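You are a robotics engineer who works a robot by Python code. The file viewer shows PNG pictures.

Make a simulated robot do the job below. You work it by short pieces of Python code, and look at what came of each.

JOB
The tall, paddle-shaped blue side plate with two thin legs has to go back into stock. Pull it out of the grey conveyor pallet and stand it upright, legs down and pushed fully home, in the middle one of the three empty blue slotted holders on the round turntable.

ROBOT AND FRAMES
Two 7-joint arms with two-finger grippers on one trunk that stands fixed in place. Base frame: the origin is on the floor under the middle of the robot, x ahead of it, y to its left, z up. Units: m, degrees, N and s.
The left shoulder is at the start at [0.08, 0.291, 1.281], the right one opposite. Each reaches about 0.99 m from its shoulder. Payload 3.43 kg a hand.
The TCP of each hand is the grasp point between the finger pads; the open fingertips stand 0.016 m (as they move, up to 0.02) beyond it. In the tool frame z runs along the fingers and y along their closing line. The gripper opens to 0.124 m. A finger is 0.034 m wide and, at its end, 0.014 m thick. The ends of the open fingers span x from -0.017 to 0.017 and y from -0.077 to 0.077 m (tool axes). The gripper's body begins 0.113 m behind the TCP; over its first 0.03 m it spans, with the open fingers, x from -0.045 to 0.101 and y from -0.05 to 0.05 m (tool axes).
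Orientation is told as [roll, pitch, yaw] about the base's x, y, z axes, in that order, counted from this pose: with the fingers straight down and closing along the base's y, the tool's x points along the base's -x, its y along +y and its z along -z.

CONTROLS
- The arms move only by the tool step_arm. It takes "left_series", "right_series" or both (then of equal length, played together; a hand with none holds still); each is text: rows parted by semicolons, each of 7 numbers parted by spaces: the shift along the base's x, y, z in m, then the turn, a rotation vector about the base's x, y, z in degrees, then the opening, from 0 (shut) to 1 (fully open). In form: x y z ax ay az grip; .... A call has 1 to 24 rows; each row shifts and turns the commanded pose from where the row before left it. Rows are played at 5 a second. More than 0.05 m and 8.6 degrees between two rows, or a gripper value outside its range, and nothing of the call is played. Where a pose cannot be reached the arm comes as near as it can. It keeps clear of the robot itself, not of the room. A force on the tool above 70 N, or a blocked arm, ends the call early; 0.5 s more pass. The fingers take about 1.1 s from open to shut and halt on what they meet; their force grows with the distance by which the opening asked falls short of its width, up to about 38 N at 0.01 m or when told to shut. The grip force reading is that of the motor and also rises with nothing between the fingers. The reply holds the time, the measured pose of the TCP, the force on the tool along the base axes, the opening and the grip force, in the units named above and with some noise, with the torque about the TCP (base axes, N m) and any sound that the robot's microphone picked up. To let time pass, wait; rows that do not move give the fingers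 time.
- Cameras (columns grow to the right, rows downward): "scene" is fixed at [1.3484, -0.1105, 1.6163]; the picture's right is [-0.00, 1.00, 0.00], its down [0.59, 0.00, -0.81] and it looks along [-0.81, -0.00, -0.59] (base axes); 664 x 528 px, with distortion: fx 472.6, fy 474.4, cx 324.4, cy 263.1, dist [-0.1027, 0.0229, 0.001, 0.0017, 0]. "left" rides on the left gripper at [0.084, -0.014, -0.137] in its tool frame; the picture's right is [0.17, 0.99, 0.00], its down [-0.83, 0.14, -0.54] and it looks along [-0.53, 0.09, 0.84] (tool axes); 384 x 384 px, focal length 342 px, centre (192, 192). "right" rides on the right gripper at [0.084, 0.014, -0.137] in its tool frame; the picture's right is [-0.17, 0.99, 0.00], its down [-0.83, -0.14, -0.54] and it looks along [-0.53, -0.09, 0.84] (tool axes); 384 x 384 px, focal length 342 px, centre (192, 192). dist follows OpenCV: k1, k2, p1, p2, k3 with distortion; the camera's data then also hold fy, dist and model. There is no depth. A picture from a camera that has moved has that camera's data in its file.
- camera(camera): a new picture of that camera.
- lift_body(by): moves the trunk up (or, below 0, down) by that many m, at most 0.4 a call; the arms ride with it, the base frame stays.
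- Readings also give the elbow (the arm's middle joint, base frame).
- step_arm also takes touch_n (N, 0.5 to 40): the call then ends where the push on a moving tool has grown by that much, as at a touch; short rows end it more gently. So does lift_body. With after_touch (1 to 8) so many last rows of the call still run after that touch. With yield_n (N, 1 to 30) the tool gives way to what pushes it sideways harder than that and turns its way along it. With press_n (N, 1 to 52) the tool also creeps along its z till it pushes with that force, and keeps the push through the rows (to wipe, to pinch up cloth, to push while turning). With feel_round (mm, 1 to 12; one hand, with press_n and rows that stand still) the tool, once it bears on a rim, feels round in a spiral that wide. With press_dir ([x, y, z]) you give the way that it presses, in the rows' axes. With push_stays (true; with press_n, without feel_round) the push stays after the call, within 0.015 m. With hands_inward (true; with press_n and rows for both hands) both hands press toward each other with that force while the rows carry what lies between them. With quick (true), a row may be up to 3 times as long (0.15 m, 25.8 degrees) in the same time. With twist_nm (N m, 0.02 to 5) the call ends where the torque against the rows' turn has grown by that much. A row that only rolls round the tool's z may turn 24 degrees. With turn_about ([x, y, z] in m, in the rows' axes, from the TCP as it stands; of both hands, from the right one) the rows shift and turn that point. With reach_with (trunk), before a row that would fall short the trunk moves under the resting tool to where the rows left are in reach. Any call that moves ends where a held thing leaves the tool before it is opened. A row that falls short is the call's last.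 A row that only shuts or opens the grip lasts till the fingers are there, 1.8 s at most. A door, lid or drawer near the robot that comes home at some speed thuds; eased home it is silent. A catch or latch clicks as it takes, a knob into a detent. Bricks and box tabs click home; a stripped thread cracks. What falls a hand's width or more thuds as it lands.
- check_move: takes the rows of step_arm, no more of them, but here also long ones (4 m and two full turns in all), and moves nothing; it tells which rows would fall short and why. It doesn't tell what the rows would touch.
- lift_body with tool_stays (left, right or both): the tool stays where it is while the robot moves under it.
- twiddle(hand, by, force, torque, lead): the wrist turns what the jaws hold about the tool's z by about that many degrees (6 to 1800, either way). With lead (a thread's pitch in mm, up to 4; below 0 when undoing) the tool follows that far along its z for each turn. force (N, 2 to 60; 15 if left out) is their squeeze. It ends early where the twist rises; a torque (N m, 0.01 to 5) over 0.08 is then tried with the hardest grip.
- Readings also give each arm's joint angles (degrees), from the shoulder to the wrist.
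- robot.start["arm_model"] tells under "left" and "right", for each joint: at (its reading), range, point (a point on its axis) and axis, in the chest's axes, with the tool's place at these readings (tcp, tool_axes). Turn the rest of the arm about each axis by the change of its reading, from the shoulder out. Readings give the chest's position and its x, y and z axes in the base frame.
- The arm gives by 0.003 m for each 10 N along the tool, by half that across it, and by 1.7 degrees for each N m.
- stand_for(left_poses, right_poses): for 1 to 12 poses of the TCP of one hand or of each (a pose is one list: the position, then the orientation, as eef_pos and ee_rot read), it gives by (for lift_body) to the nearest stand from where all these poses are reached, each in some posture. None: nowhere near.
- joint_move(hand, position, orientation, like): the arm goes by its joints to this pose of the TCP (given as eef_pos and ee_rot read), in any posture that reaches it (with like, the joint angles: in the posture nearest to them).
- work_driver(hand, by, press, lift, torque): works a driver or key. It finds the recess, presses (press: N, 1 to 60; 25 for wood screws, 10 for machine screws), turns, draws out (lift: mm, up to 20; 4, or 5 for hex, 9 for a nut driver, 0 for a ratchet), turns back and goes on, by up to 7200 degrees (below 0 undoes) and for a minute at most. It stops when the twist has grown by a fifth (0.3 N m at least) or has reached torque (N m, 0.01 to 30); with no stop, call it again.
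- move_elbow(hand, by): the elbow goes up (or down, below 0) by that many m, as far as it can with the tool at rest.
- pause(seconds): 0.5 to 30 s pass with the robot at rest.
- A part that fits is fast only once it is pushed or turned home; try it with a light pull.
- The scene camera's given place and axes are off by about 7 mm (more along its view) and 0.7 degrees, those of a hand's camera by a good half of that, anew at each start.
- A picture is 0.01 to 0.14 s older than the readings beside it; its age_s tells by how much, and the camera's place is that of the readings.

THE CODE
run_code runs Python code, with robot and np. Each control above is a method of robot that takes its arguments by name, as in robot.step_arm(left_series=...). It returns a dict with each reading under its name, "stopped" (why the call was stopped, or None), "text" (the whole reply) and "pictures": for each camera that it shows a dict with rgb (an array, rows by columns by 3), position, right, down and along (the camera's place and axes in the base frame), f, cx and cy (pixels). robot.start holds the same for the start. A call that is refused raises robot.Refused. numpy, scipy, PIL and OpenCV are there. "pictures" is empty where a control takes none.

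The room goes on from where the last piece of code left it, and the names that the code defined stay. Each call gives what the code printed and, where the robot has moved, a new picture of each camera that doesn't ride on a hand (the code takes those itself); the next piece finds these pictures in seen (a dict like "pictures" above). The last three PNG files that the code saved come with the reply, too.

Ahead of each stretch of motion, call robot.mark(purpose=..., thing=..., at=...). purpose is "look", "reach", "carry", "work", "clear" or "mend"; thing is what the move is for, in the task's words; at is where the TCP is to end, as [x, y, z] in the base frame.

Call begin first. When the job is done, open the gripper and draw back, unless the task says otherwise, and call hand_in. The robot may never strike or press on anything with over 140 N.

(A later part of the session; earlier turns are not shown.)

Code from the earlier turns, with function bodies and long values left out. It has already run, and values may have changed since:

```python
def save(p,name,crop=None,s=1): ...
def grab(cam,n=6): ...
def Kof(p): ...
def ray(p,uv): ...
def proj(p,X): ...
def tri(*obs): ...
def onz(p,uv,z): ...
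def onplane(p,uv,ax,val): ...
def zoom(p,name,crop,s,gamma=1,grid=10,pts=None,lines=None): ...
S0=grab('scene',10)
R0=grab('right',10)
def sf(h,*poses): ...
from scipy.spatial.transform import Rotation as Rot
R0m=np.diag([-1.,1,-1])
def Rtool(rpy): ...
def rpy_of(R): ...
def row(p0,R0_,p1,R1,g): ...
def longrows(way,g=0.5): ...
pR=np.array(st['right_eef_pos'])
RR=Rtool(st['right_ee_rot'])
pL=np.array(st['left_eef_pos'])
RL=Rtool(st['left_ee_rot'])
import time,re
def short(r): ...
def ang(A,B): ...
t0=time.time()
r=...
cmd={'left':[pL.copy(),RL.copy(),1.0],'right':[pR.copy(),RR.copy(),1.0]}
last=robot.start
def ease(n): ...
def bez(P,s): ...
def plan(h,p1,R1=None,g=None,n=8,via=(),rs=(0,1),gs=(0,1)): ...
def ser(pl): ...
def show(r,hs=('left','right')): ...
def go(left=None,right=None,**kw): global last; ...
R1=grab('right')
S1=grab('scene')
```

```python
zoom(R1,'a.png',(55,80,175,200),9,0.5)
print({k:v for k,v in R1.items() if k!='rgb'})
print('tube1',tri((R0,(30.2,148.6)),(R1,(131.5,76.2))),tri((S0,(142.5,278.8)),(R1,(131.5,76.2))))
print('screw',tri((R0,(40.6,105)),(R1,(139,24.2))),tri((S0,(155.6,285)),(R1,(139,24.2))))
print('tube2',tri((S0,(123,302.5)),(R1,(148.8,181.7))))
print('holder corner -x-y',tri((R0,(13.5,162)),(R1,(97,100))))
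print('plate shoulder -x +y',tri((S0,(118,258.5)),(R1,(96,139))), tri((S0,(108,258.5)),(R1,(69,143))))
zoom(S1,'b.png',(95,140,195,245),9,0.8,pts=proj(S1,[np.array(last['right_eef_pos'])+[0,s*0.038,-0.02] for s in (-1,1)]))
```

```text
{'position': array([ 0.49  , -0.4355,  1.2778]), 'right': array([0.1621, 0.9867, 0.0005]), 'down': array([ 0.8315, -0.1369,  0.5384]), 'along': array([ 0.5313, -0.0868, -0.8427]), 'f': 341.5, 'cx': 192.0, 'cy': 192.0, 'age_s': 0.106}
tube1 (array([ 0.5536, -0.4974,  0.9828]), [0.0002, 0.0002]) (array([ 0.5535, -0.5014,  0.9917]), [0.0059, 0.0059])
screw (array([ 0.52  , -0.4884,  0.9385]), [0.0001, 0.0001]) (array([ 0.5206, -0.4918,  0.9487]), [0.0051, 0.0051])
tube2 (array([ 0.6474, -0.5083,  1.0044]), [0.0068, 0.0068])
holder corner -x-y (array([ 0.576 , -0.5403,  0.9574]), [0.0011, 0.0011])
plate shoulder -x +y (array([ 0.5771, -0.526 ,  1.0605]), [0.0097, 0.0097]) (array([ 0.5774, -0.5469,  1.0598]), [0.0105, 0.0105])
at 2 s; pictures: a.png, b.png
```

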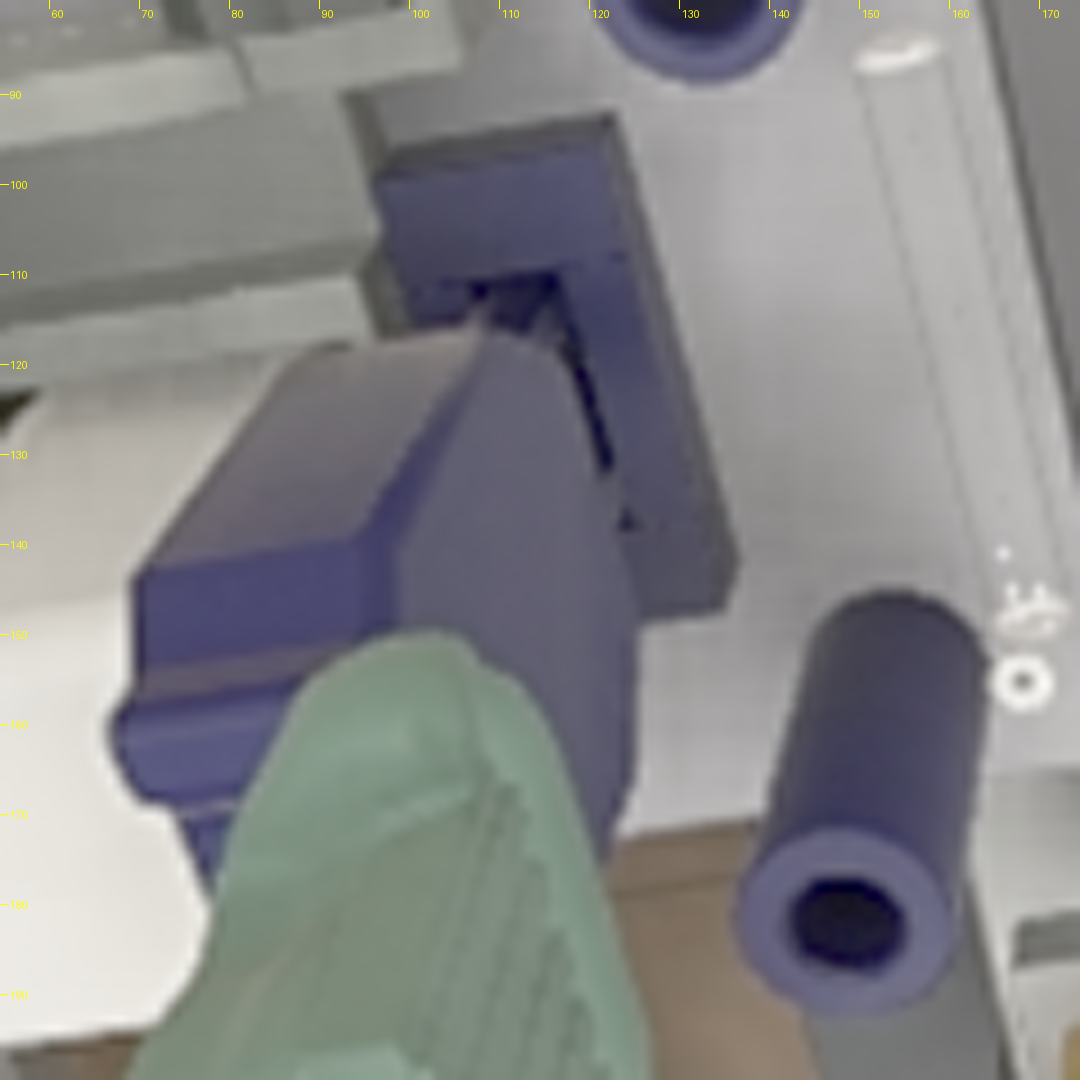

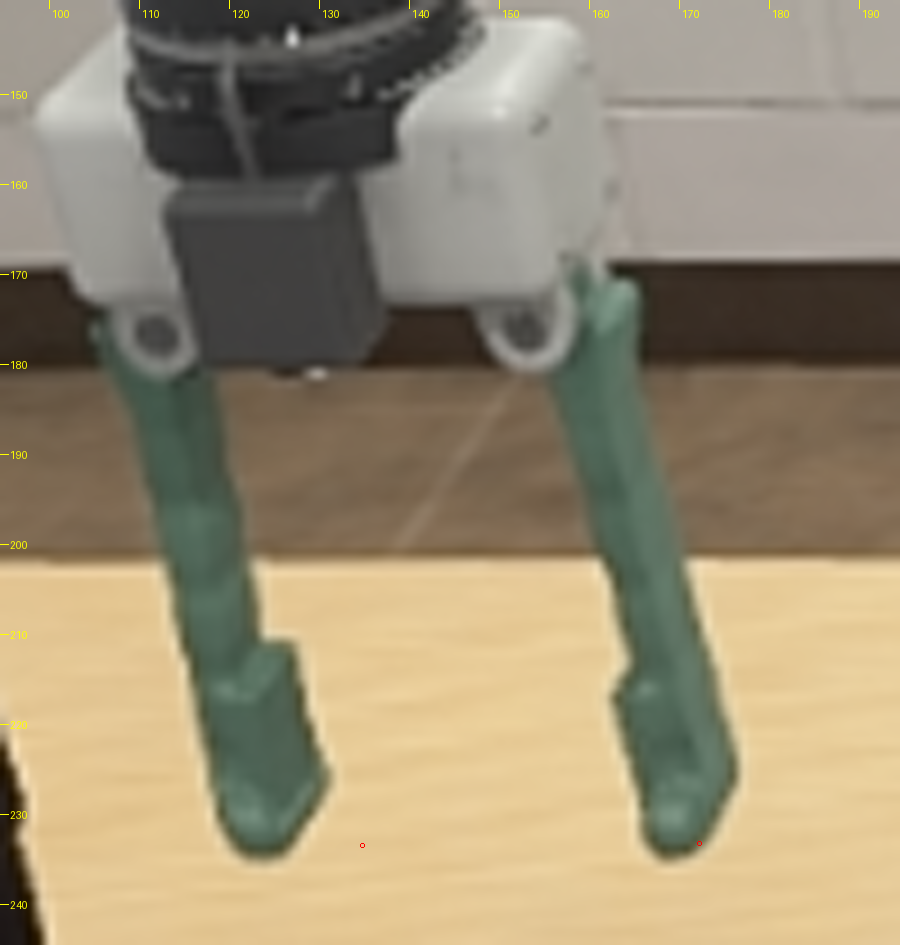

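```python
go(right=plan('right',[0.600,-0.531,1.115],None,0.40,n=5))
R2=grab('right');S2=grab('scene')
zoom(R2,'a.png',(0,0,384,384),3,0.6,grid=20)
print({k:v for k,v in R2.items() if k!='rgb'})
```

```text
t 3.5 stopped None
right ('eef_pos', [0.6018, -0.5307, 1.118]) ('ee_rot', [-0.1, -0.1, -0.2]) ('ft_force', [0.6, 0.4, -0.1]) ('ft_torque', [-0.02, 0.03, -0.02]) ('finger_gap', 0.0493) ('gripper_force', 0.1) ('joint angles', [-13.8, 141.6, 24.2, 79.7, -65.5, 40.1, 119.1]) ('elbow', [0.3089, -0.5235, 1.4908])
right joints allow a turn about the tool's z of [60.0, -290.0]
trunk travel left (down, up) [-0.437, 0.154]
chest position [0.0636, 0.0006, 1.2921]
{'position': array([ 0.5184, -0.5155,  1.2538]), 'right': array([0.17  , 0.9855, 0.0007]), 'down': array([ 0.8288, -0.1434,  0.5408]), 'along': array([ 0.5331, -0.0913, -0.8412]), 'f': 341.5, 'cx': 192.0, 'cy': 192.0, 'age_s': 0.122}
at 3 s; pictures: scene, a.png
```

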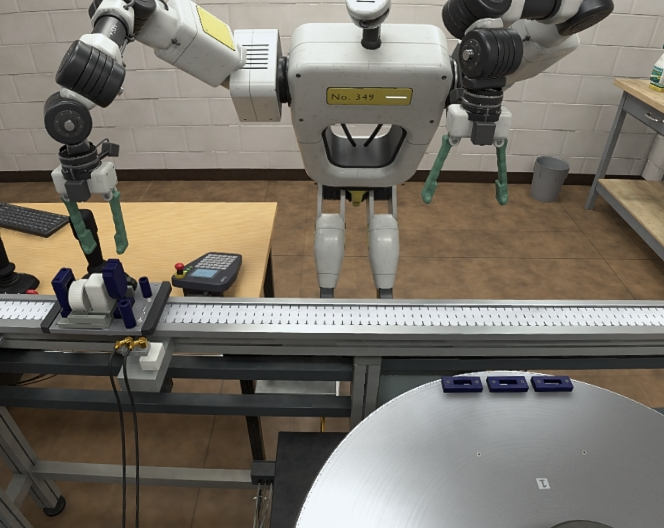

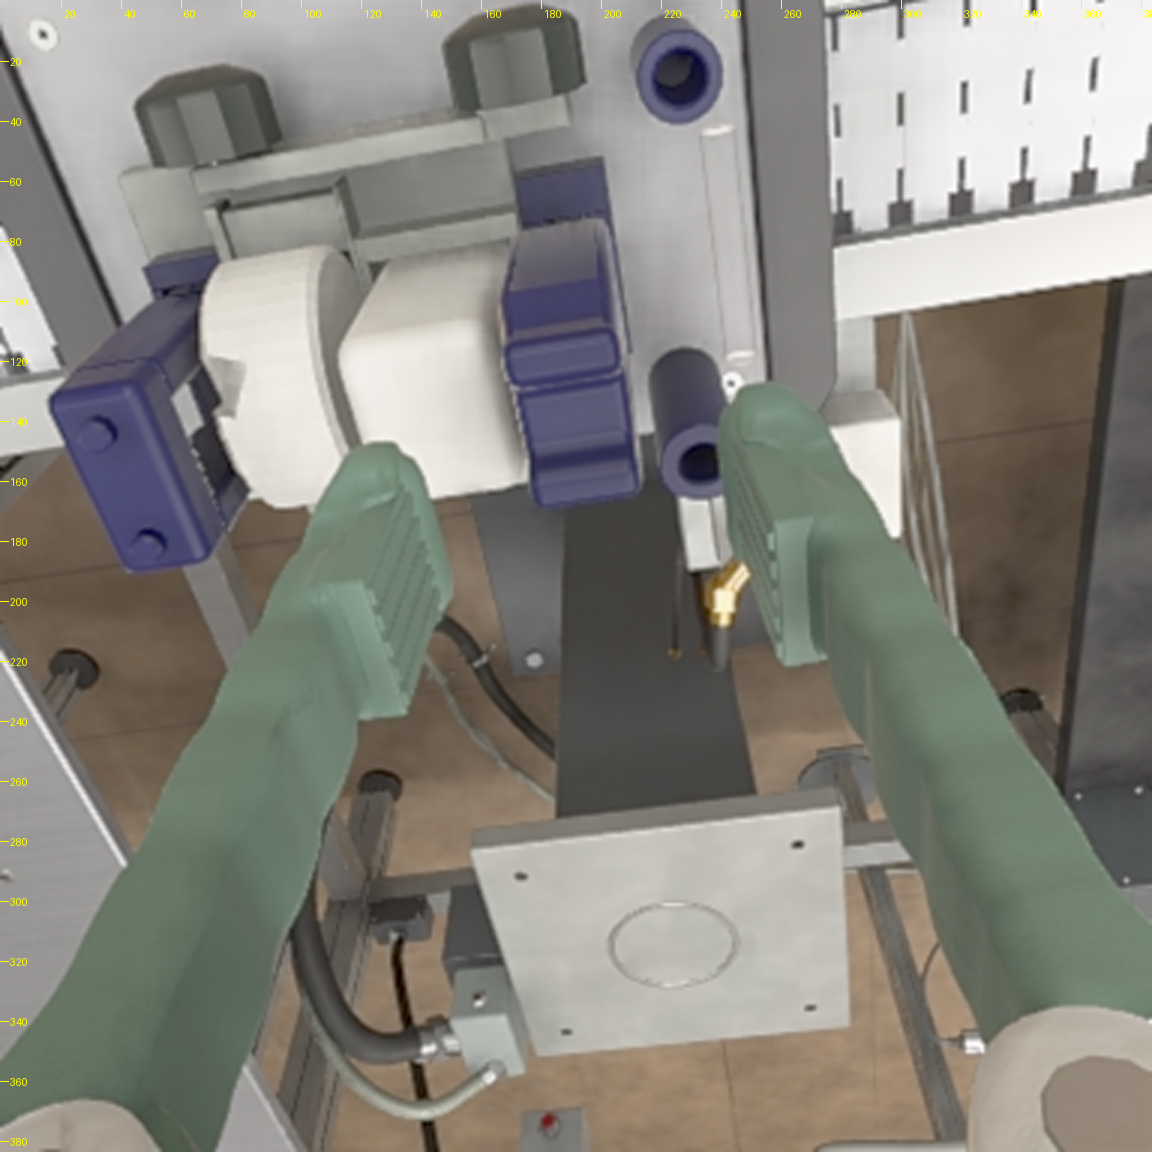

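```python
zoom(R2,'a.png',(105,45,235,180),8,0.55)
zoom(R1,'b.png',(20,100,140,205),8,0.8)
zoom(S2,'c.png',(60,215,150,320),10,0.55)
```

```text
at 3 s; pictures: a.png, b.png, c.png
```

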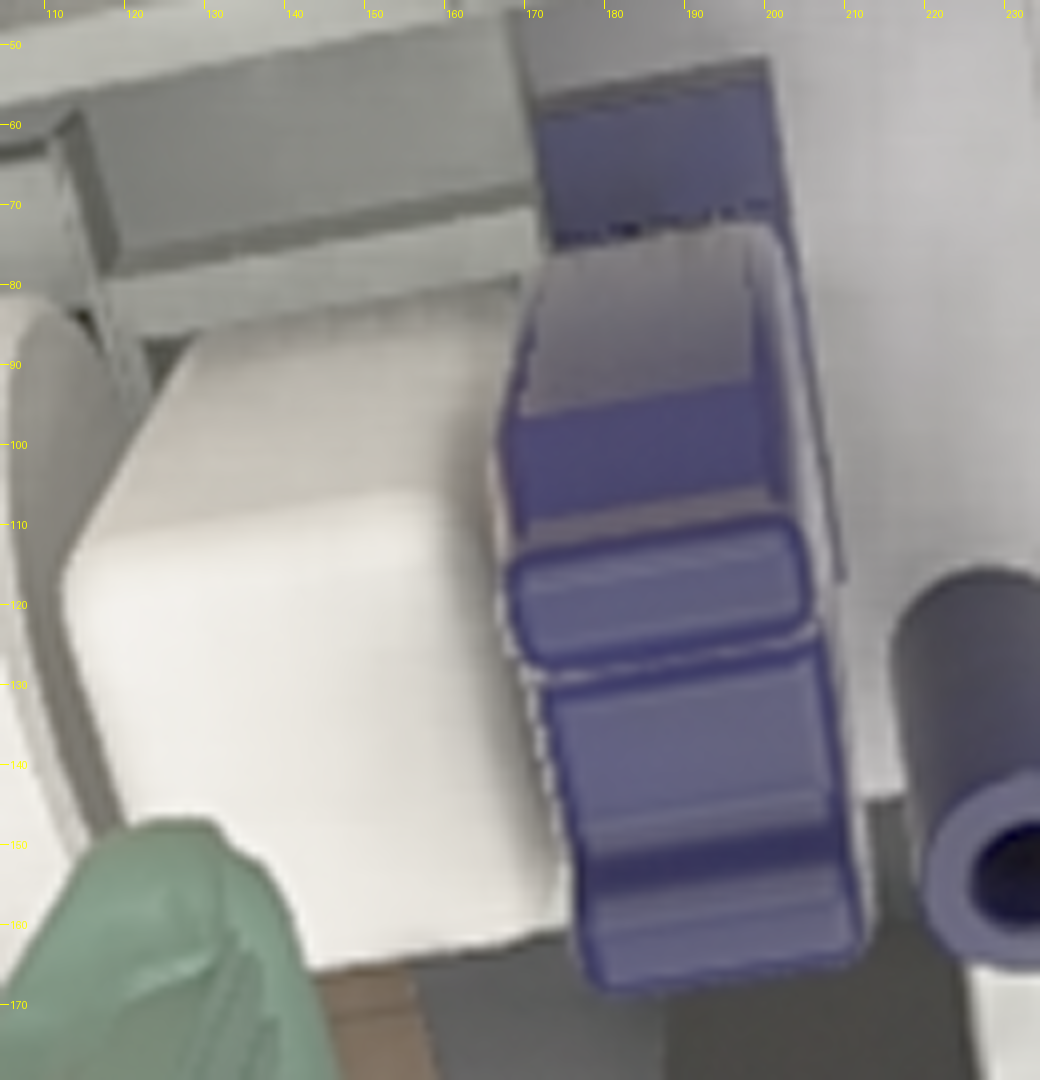

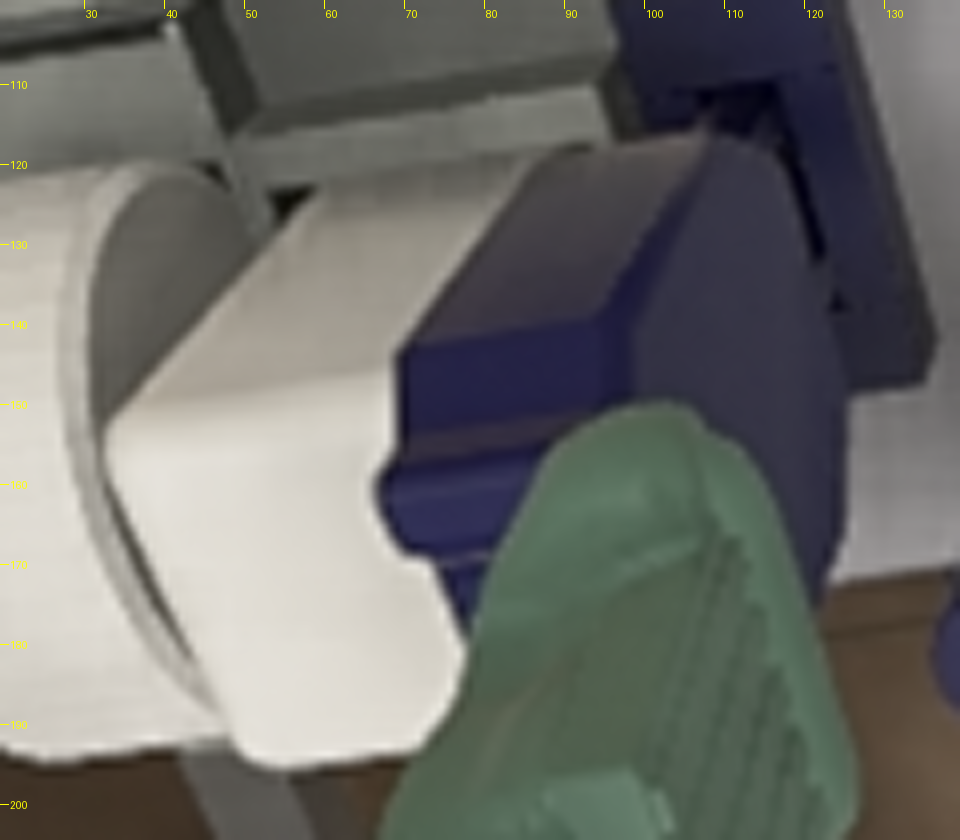

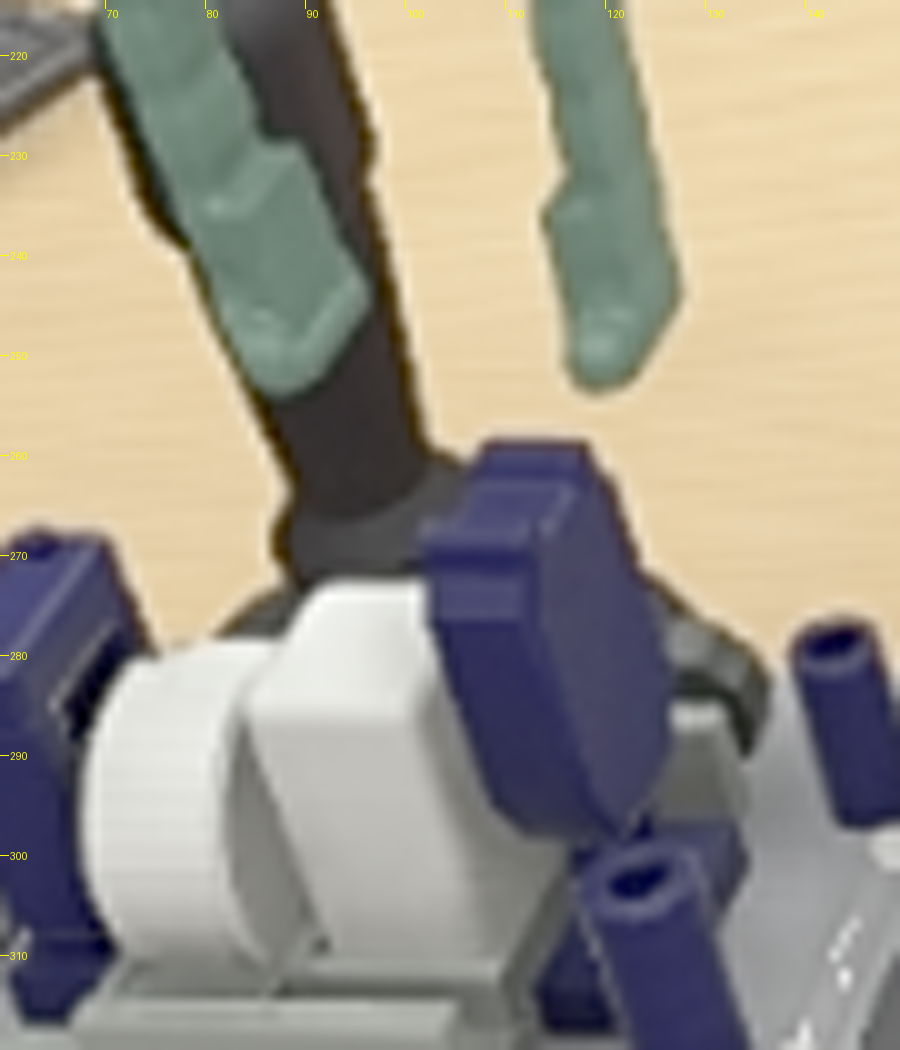

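```python
M={'tube1':dict(R0=(30.2,148.6),R1=(131.5,76.2),R2=(226.2,25),S=(142.5,278.8)),
'tube2':dict(R1=(148.8,181.7),R2=(233,153.2),S=(123,302.5)),
'screw1':dict(R0=(40.6,105),R1=(139,24.2),S=(155.6,285)),
'screw2':dict(R1=(168.2,155.3),R2=(243.3,127.3),S=(137,325.3)),
'sock':dict(R1=(123,95),R2=(200.6,54),S=(133,297)),
'sh1':dict(R1=(70.5,143),R2=(169.5,96.5)),
'sh2':dict(R1=(94,139),R2=(198.6,92)),
'ear1':dict(R1=(67,160),R2=(168,117),S=(107.5,258.8)),
'white1':dict(R1=(32.5,153),R2=(112.3,116),S=(91,273)),
}
cams=dict(R0=R0,R1=R1,R2=R2,S=S0)
for k,m in M.items():
    X,e=tri(*[(cams[c],uv) for c,uv in m.items() if c!='S'])
    print(k,X,e, (proj(S0,X)[0]-m['S']) if 'S' in m else '')
for z in (1.05,1.055,1.06):
    print(z,[onz(R2,uv,z) for uv in ((168,115),(205,109),(178,169),(213,164))])
# pad centre check
p=np.array(last['right_eef_pos']);Rt=Rtool(last['right_ee_rot']);g=last['right_finger_gap']/2
lines=[proj(R2,[p+Rt@np.array([x,s*g,z]) for x,z in ((.012,-.02),(-.012,-.02),(-.017,.018),(.017,.018),(.012,-.02))]) for s in (-1,1)]
zoom(R2,'a.png',(90,115,300,250),5,0.8,lines=lines)
```

```text
tube1 [ 0.5535 -0.4968  0.9838] [0.0001, 0.0004, 0.0004] [5.6275 2.9724]
tube2 [ 0.6487 -0.5032  0.9974] [0.0002, 0.0002] [6.5694 3.5493]
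screw1 [ 0.52   -0.4884  0.9385] [0.0001, 0.0001] [4.7749 3.2225]
screw2 [ 0.6506 -0.4879  0.9426] [0.0003, 0.0003] [5.9271 1.3712]
sock [ 0.5773 -0.5179  0.9459] [0.0001, 0.0001] [6.3982 5.1103]
sh1 [ 0.5782 -0.5395  1.049 ] [0.0001, 0.0001] 
sh2 [ 0.5784 -0.5218  1.0484] [0.0003, 0.0003] 
ear1 [ 0.5865 -0.5417  1.0598] [0.0004, 0.0004] [6.5384 3.7207]
white1 [ 0.5917 -0.5847  1.024 ] [0.0005, 0.0005] [6.8508 4.918 ]
1.05 [array([ 0.5891, -0.5426,  1.05  ]), array([ 0.5893, -0.5195,  1.05  ]), array([ 0.6276, -0.5438,  1.05  ]), array([ 0.6279, -0.5199,  1.05  ])]
1.055 [array([ 0.5874, -0.542 ,  1.055 ]), array([ 0.5875, -0.5194,  1.055 ]), array([ 0.6249, -0.5431,  1.055 ]), array([ 0.6252, -0.5198,  1.055 ])]
1.06 [array([ 0.5857, -0.5413,  1.06  ]), array([ 0.5858, -0.5193,  1.06  ]), array([ 0.6223, -0.5424,  1.06  ]), array([ 0.6225, -0.5196,  1.06  ])]
at 3 s; pictures: a.png
```

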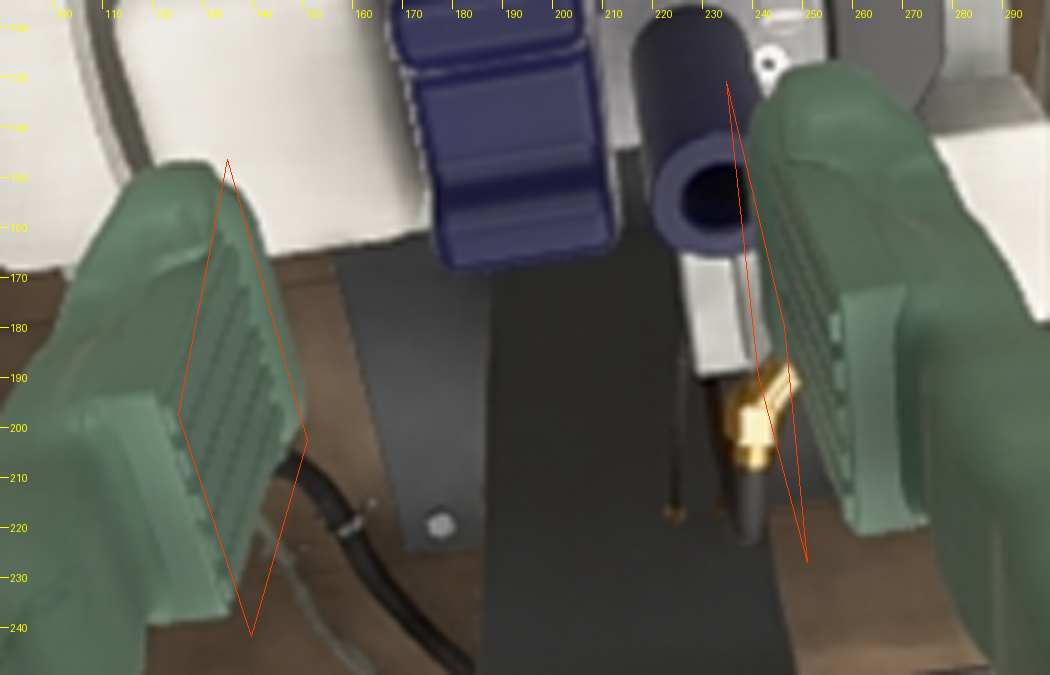

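```python
def sync(h,rot=True):
    cmd[h][0]=np.array(last[h+'_eef_pos'])
    if rot: cmd[h][1]=Rtool(last[h+'_ee_rot'])
sync('right')
pl=plan('right',[0.605,-0.5315,1.0515],Rtool([0,0,0]),0.32,n=6)
go(right=pl)
R3=grab('right');S3=grab('scene')
zoom(R3,'a.png',(60,60,320,280),4,0.6,grid=20)
zoom(S3,'c.png',(60,215,150,320),10,0.55)
```

```text
t 5.3 stopped None
right ('eef_pos', [0.6055, -0.5321, 1.0544]) ('ee_rot', [-0.6, 0.0, 0.0]) ('ft_force', [-1.0, -1.5, 7.2]) ('ft_torque', [-0.26, 0.05, 0.03]) ('finger_gap', 0.0383) ('gripper_force', 0.6) ('joint angles', [-19.9, 139.1, 25.6, 81.7, -60.5, 34.1, 122.3]) ('elbow', [0.3232, -0.5329, 1.4592])
right joints allow a turn about the tool's z of [60.0, -300.0]
trunk travel left (down, up) [-0.437, 0.154]
chest position [0.0617, 0.0002, 1.2913]
at 5 s; pictures: scene, a.png, c.png
```

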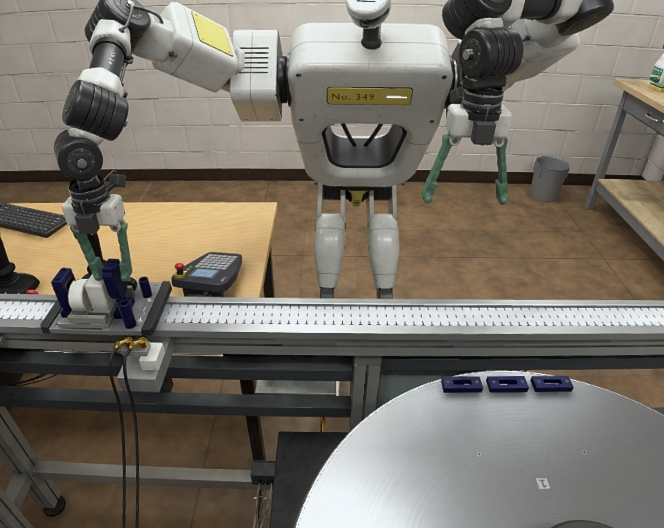

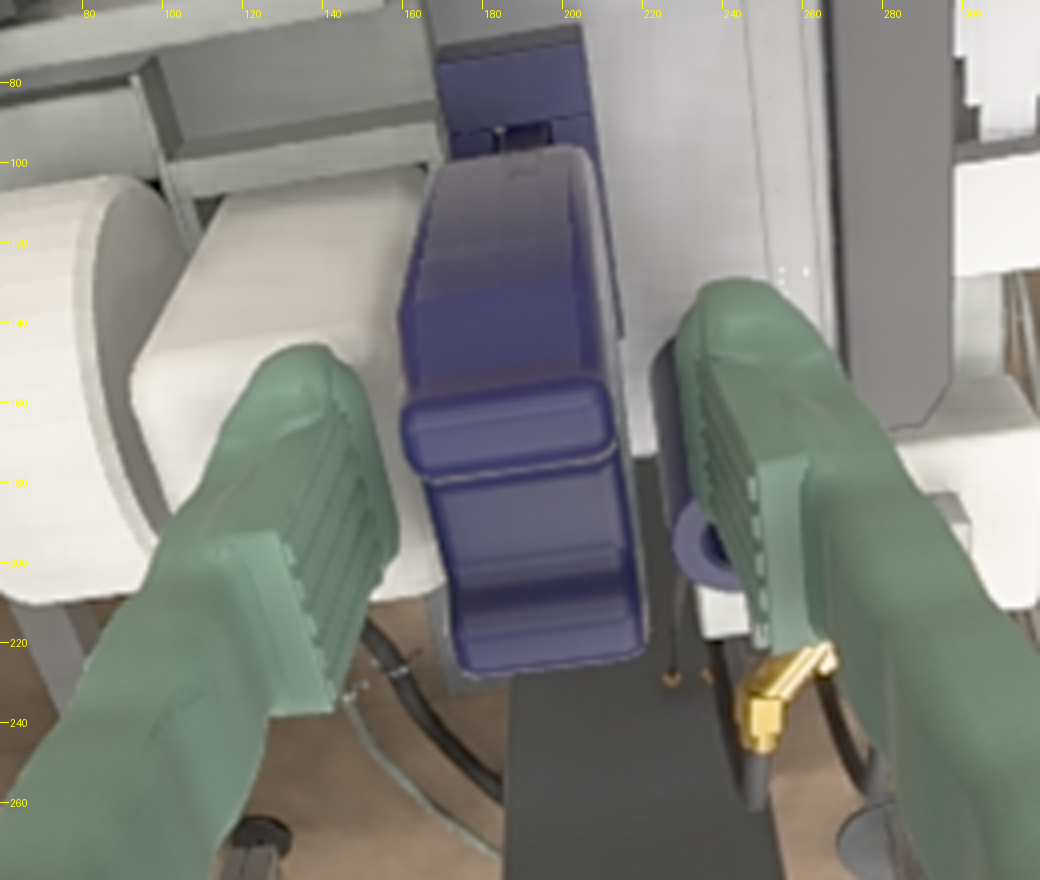

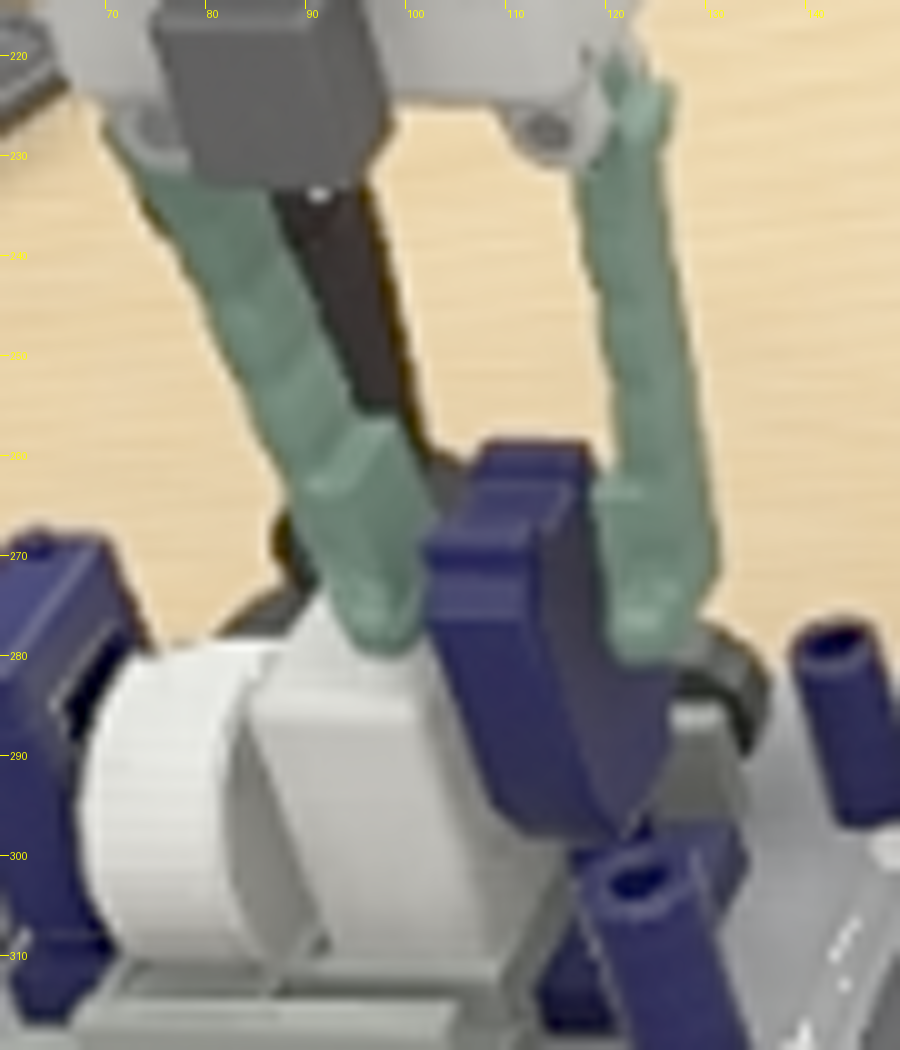

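```python
r=robot.step_arm(right_series='0 0 0.004 0 0 0 0.32; 0 0 0 0 0 0 0.25; 0 0 0 0 0 0 0; 0 0 0 0 0 0 0; 0 0 0 0 0 0 0');last=r;show(r,['right'])
cmd['right'][2]=0
R4=grab('right');S4=grab('scene')
zoom(R4,'a.png',(60,60,320,280),4,0.6,grid=20)
zoom(S4,'c.png',(60,215,150,320),10,0.55)
```

```text
t 6.8 stopped None
right ('eef_pos', [0.6056, -0.5325, 1.0547]) ('ee_rot', [0.3, -0.1, 0.1]) ('ft_force', [-0.8, 0.9, 0.6]) ('ft_torque', [-0.01, 0.03, 0.03]) ('finger_gap', 0.0239) ('gripper_force', 37.9) ('joint angles', [-19.8, 138.7, 25.6, 81.5, -60.4, 34.7, 122.0]) ('elbow', [0.3218, -0.5328, 1.4584])
right joints allow a turn about the tool's z of [60.0, -300.0]
trunk travel left (down, up) [-0.437, 0.154]
chest position [0.0617, -0.0009, 1.2914]
at 7 s; pictures: scene, a.png, c.png
```

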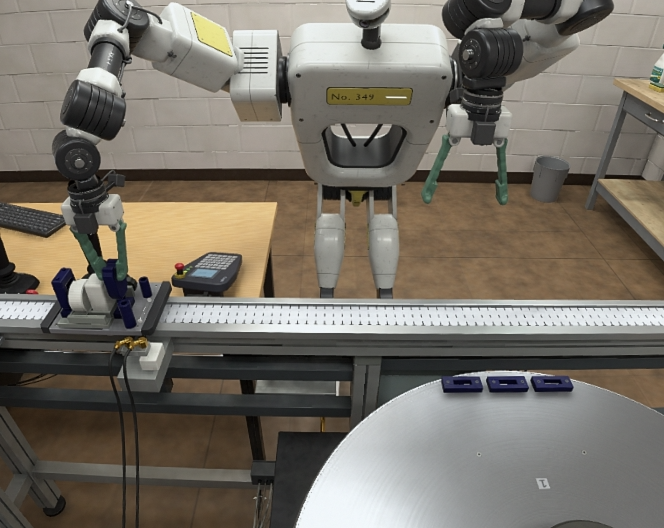

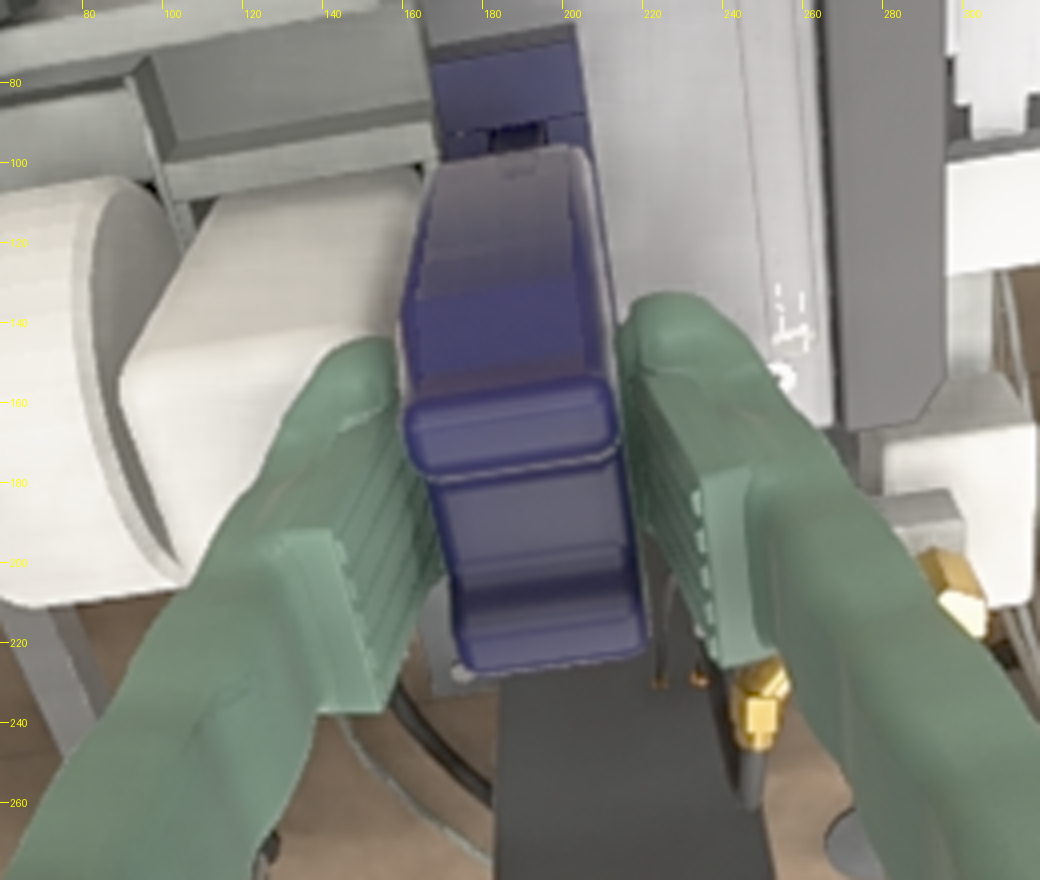

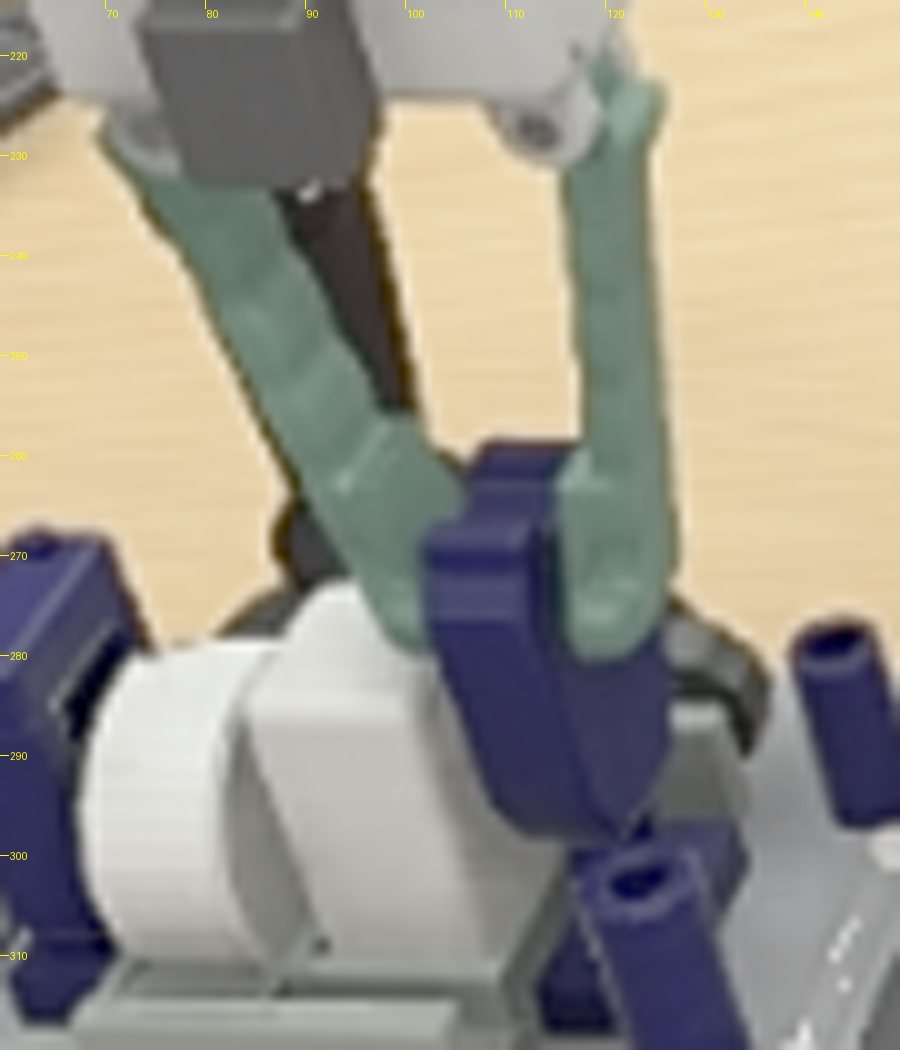

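```python
sync('right');Pgrasp=cmd['right'][0].copy();Rgrasp=cmd['right'][1].copy()
robot.mark(purpose='work',thing='blue side plate, pulled out of the pallet',at=[0.6056,-0.5325,1.125])
dz=[0.002,0.003,0.004,0.005,0.007,0.010,0.013,0.013,0.009,0.004]
r=robot.step_arm(right_series=';'.join('0 0 %f 0 0 0 0'%d for d in dz));last=r;show(r,['right'])
R5=grab('right');S5=grab('scene')
zoom(R5,'a.png',(60,20,320,280),4,0.6,grid=20)
zoom(S5,'c.png',(55,205,160,335),8,0.55)
```

```text
t 9.2 stopped None
right ('eef_pos', [0.604, -0.5319, 1.1237]) ('ee_rot', [0.3, -0.2, 0.1]) ('ft_force', [-0.5, 0.7, 0.2]) ('ft_torque', [-0.02, -0.01, 0.02]) ('finger_gap', 0.0239) ('gripper_force', 38.4) ('joint angles', [-13.8, 142.0, 23.9, 78.5, -65.7, 41.3, 118.0]) ('elbow', [0.3109, -0.5172, 1.4916])
right joints allow a turn about the tool's z of [60.0, -290.0]
trunk travel left (down, up) [-0.437, 0.154]
chest position [0.0618, -0.0009, 1.2914]
at 9 s; pictures: scene, a.png, c.png
```

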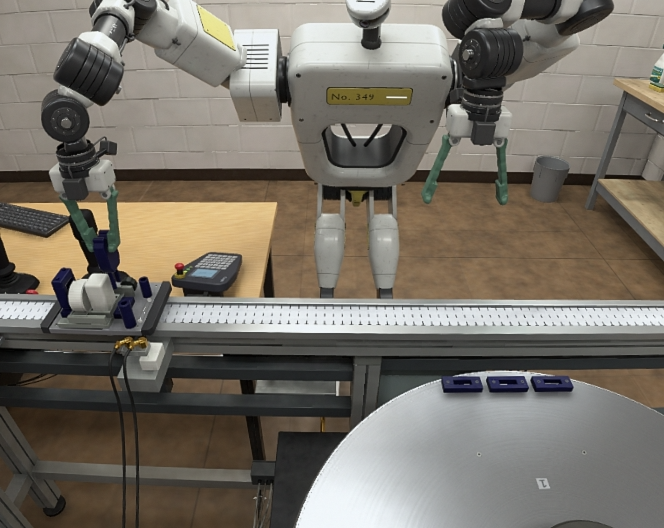

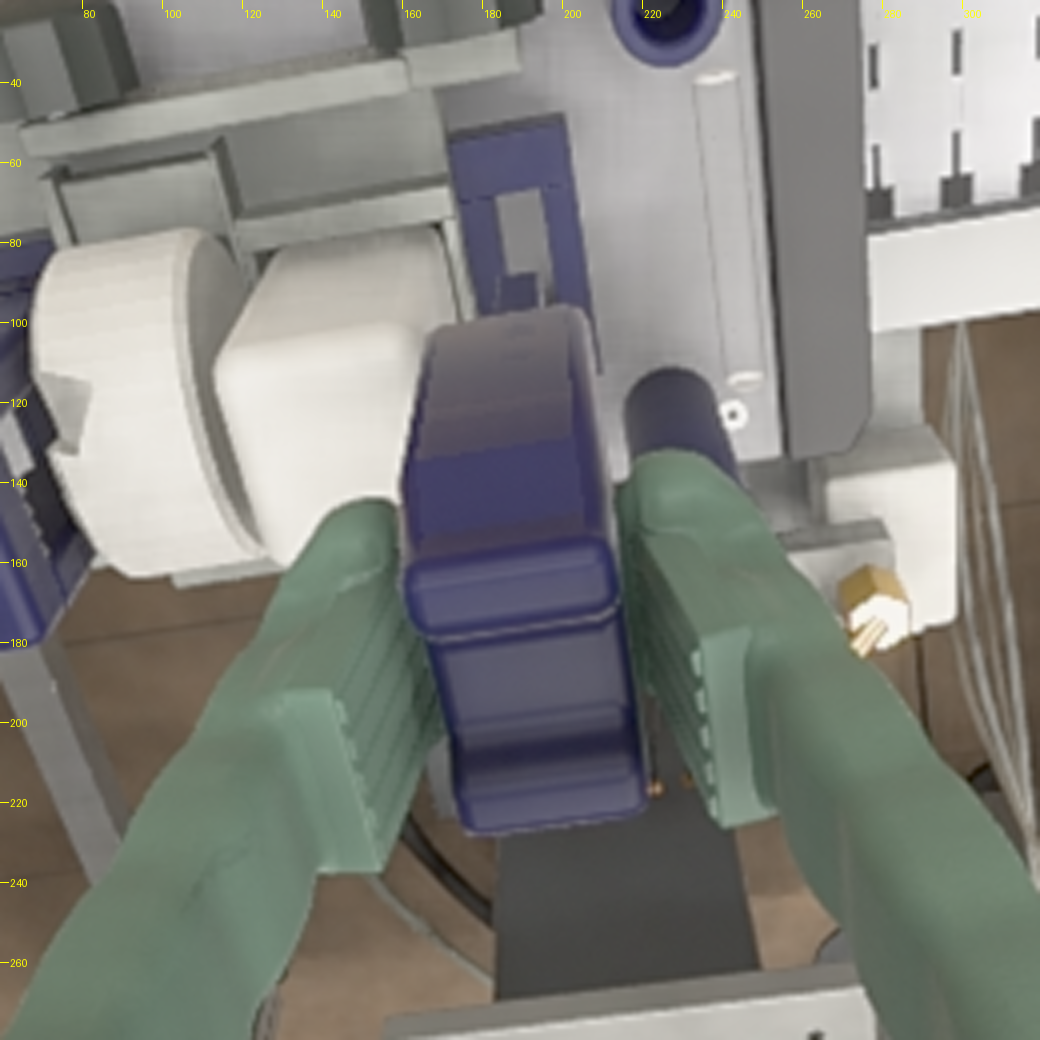

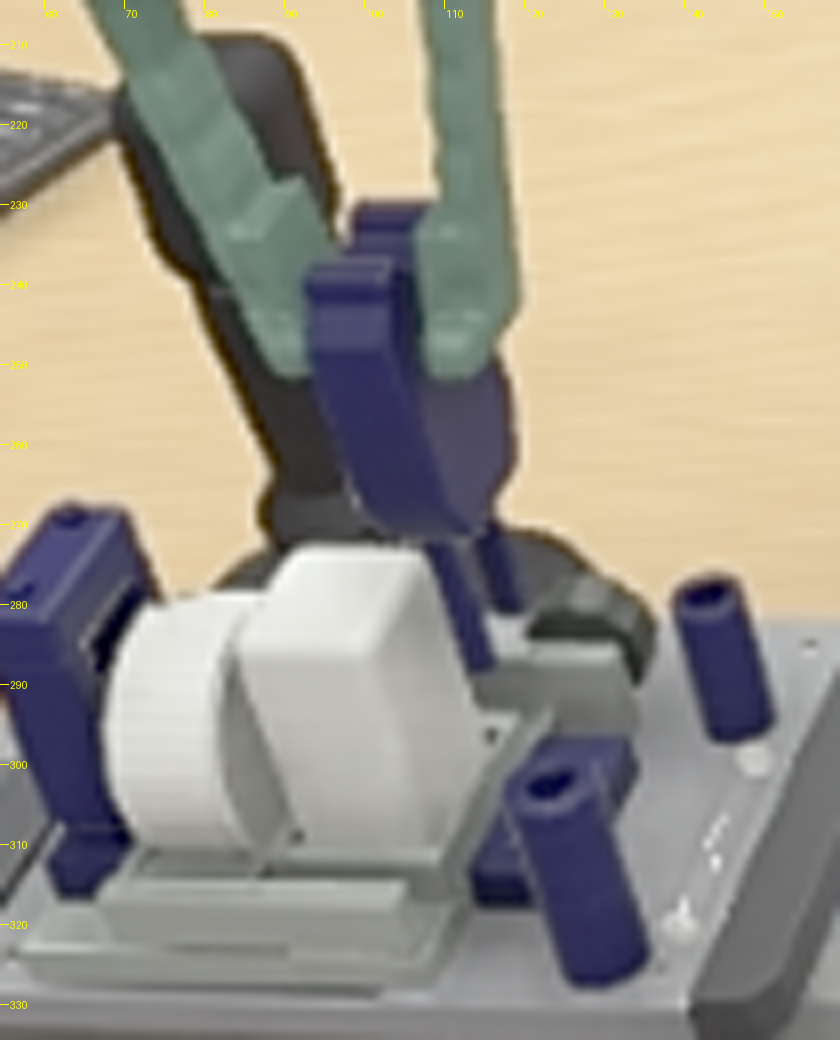

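```python
sync('right');sync('left')
tilt=-55
for H in ([0.61,-0.15,1.15],[0.62,-0.13,1.14],[0.62,-0.10,1.13]):
  for rpy in ([25,-15,25],[25,-20,30],[25,-25,35],[30,-25,40]):
    H=np.array(H);Rr=Rtool(rpy)
    Rl=Rr@R0m.T@Rtool([0,tilt,-90]);Rp=Rtool([0,tilt,0])
    G=H+0.035*Rr[:,2]
    wr=[tuple(cmd['right'][:2]),(H,Rr),(H,Rr),(H-0.05*Rr[:,2],Rr),(H+[-0.06,-0.16,0.07],Rr),(H+[-0.06,-0.16,0.07],Rr)]
    wl=[tuple(cmd['left'][:2]),(G-0.07*Rl[:,2],Rl),(G,Rl),(G,Rl),([0.823,0.206,1.08],Rp),([0.823,0.206,1.03],Rp)]
    r=robot.check_move(left_series=longrows(wl,0.65),right_series=longrows(wr,0.3))
    print(H,rpy,short(r), rpy_of(Rl))
```

```text
[ 0.61 -0.15  1.15] [25, -15, 25] every row is in reach [ 17.1921 -28.8791 -73.4988]
[ 0.61 -0.15  1.15] [25, -20, 30] every row is in reach [ 22.7959 -28.0243 -71.1702]
[ 0.61 -0.15  1.15] [25, -25, 35] every row is in reach [ 28.3001 -26.9462 -68.7122]
[ 0.61 -0.15  1.15] [30, -25, 40] left hand would fall short: row 1, 2, 3 (row 1: the arm would meet the robot's body; short by 0.065 m and 15.0 degrees; another po [ 27.2264 -22.521  -61.1484]
[ 0.62 -0.13  1.14] [25, -15, 25] every row is in reach [ 17.1921 -28.8791 -73.4988]
[ 0.62 -0.13  1.14] [25, -20, 30] every row is in reach [ 22.7959 -28.0243 -71.1702]
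[ 0.62 -0.13  1.14] [25, -25, 35] every row is in reach [ 28.3001 -26.9462 -68.7122]
[ 0.62 -0.13  1.14] [30, -25, 40] left hand would fall short: row 1, 2 (row 1: the arm would meet the robot's body; short by 0.029 m and 7.0 degrees; another postur [ 27.2264 -22.521  -61.1484]
[ 0.62 -0.1   1.13] [25, -15, 25] right hand would fall short: row 1, 2, 3 (row 1: joint 2 at its end (1 is at the shoulder); short by 0.032 m and 3.0 degrees; anot [ 17.1921 -28.8791 -73.4988]
[ 0.62 -0.1   1.13] [25, -20, 30] every row is in reach [ 22.7959 -28.0243 -71.1702]
[ 0.62 -0.1   1.13] [25, -25, 35] every row is in reach [ 28.3001 -26.9462 -68.7122]
[ 0.62 -0.1   1.13] [30, -25, 40] every row is in reach [ 27.2264 -22.521  -61.1484]
at 9 s; pictures: scene
```

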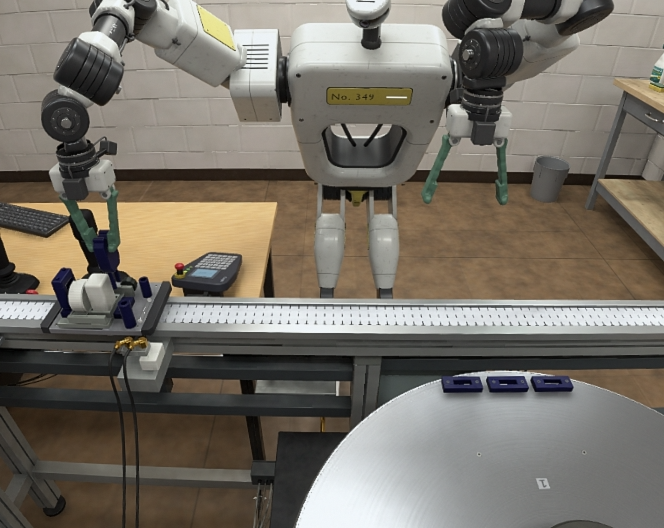

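```python
H=np.array([0.62,-0.125,1.14]);Rr=Rtool([25,-22,30])
Rl=Rr@R0m.T@Rtool([0,tilt,-90]);Rp=Rtool([0,tilt,0])
G=H+0.035*Rr[:,2]
robot.mark(purpose='carry',thing='blue side plate, to the hand-over from right to left hand',at=H.tolist())
go(right=plan('right',H,Rr,0,n=16,via=[[0.604,-0.45,1.175]],rs=(0.05,1)),
   left=plan('left',G-0.07*Rl[:,2],Rl,0.66,n=16))
L1=grab('left');R6=grab('right');S6=grab('scene');st6=last
zoom(L1,'a.png',(0,0,384,384),3,0.6,grid=20)
zoom(R6,'b.png',(0,0,384,384),2,0.6,grid=20)
zoom(S6,'c.png',(240,120,460,330),5,0.6)
```

```text
t 12.9 stopped None
left ('eef_pos', [0.5856, -0.0883, 1.1686]) ('ee_rot', [24.9, -27.3, -72.1]) ('ft_force', [0.4, 0.6, -1.3]) ('ft_torque', [-0.03, 0.01, -0.02]) ('finger_gap', 0.0841) ('gripper_force', 0.0) ('joint angles', [153.1, 1.1, -102.7, 101.9, -62.1, -4.0, 128.5]) ('elbow', [0.3998, 0.2666, 1.4932])
right ('eef_pos', [0.6204, -0.1252, 1.1398]) ('ee_rot', [24.9, -21.7, 29.9]) ('ft_force', [0.0, 1.0, -1.0]) ('ft_torque', [-0.01, -0.01, 0.01]) ('finger_gap', 0.0239) ('gripper_force', 37.9) ('joint angles', [-26.4, 146.7, 56.3, 98.2, -36.2, 33.5, 134.5]) ('elbow', [0.3635, -0.4819, 1.4584])
left joints allow a turn about the tool's z of [120.0, -50.0]
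right joints allow a turn about the tool's z of [40.0, -300.0]
trunk travel left (down, up) [-0.437, 0.154]
chest position [0.0616, -0.0011, 1.2918]
at 13 s; pictures: scene, a.png, b.png, c.png
```

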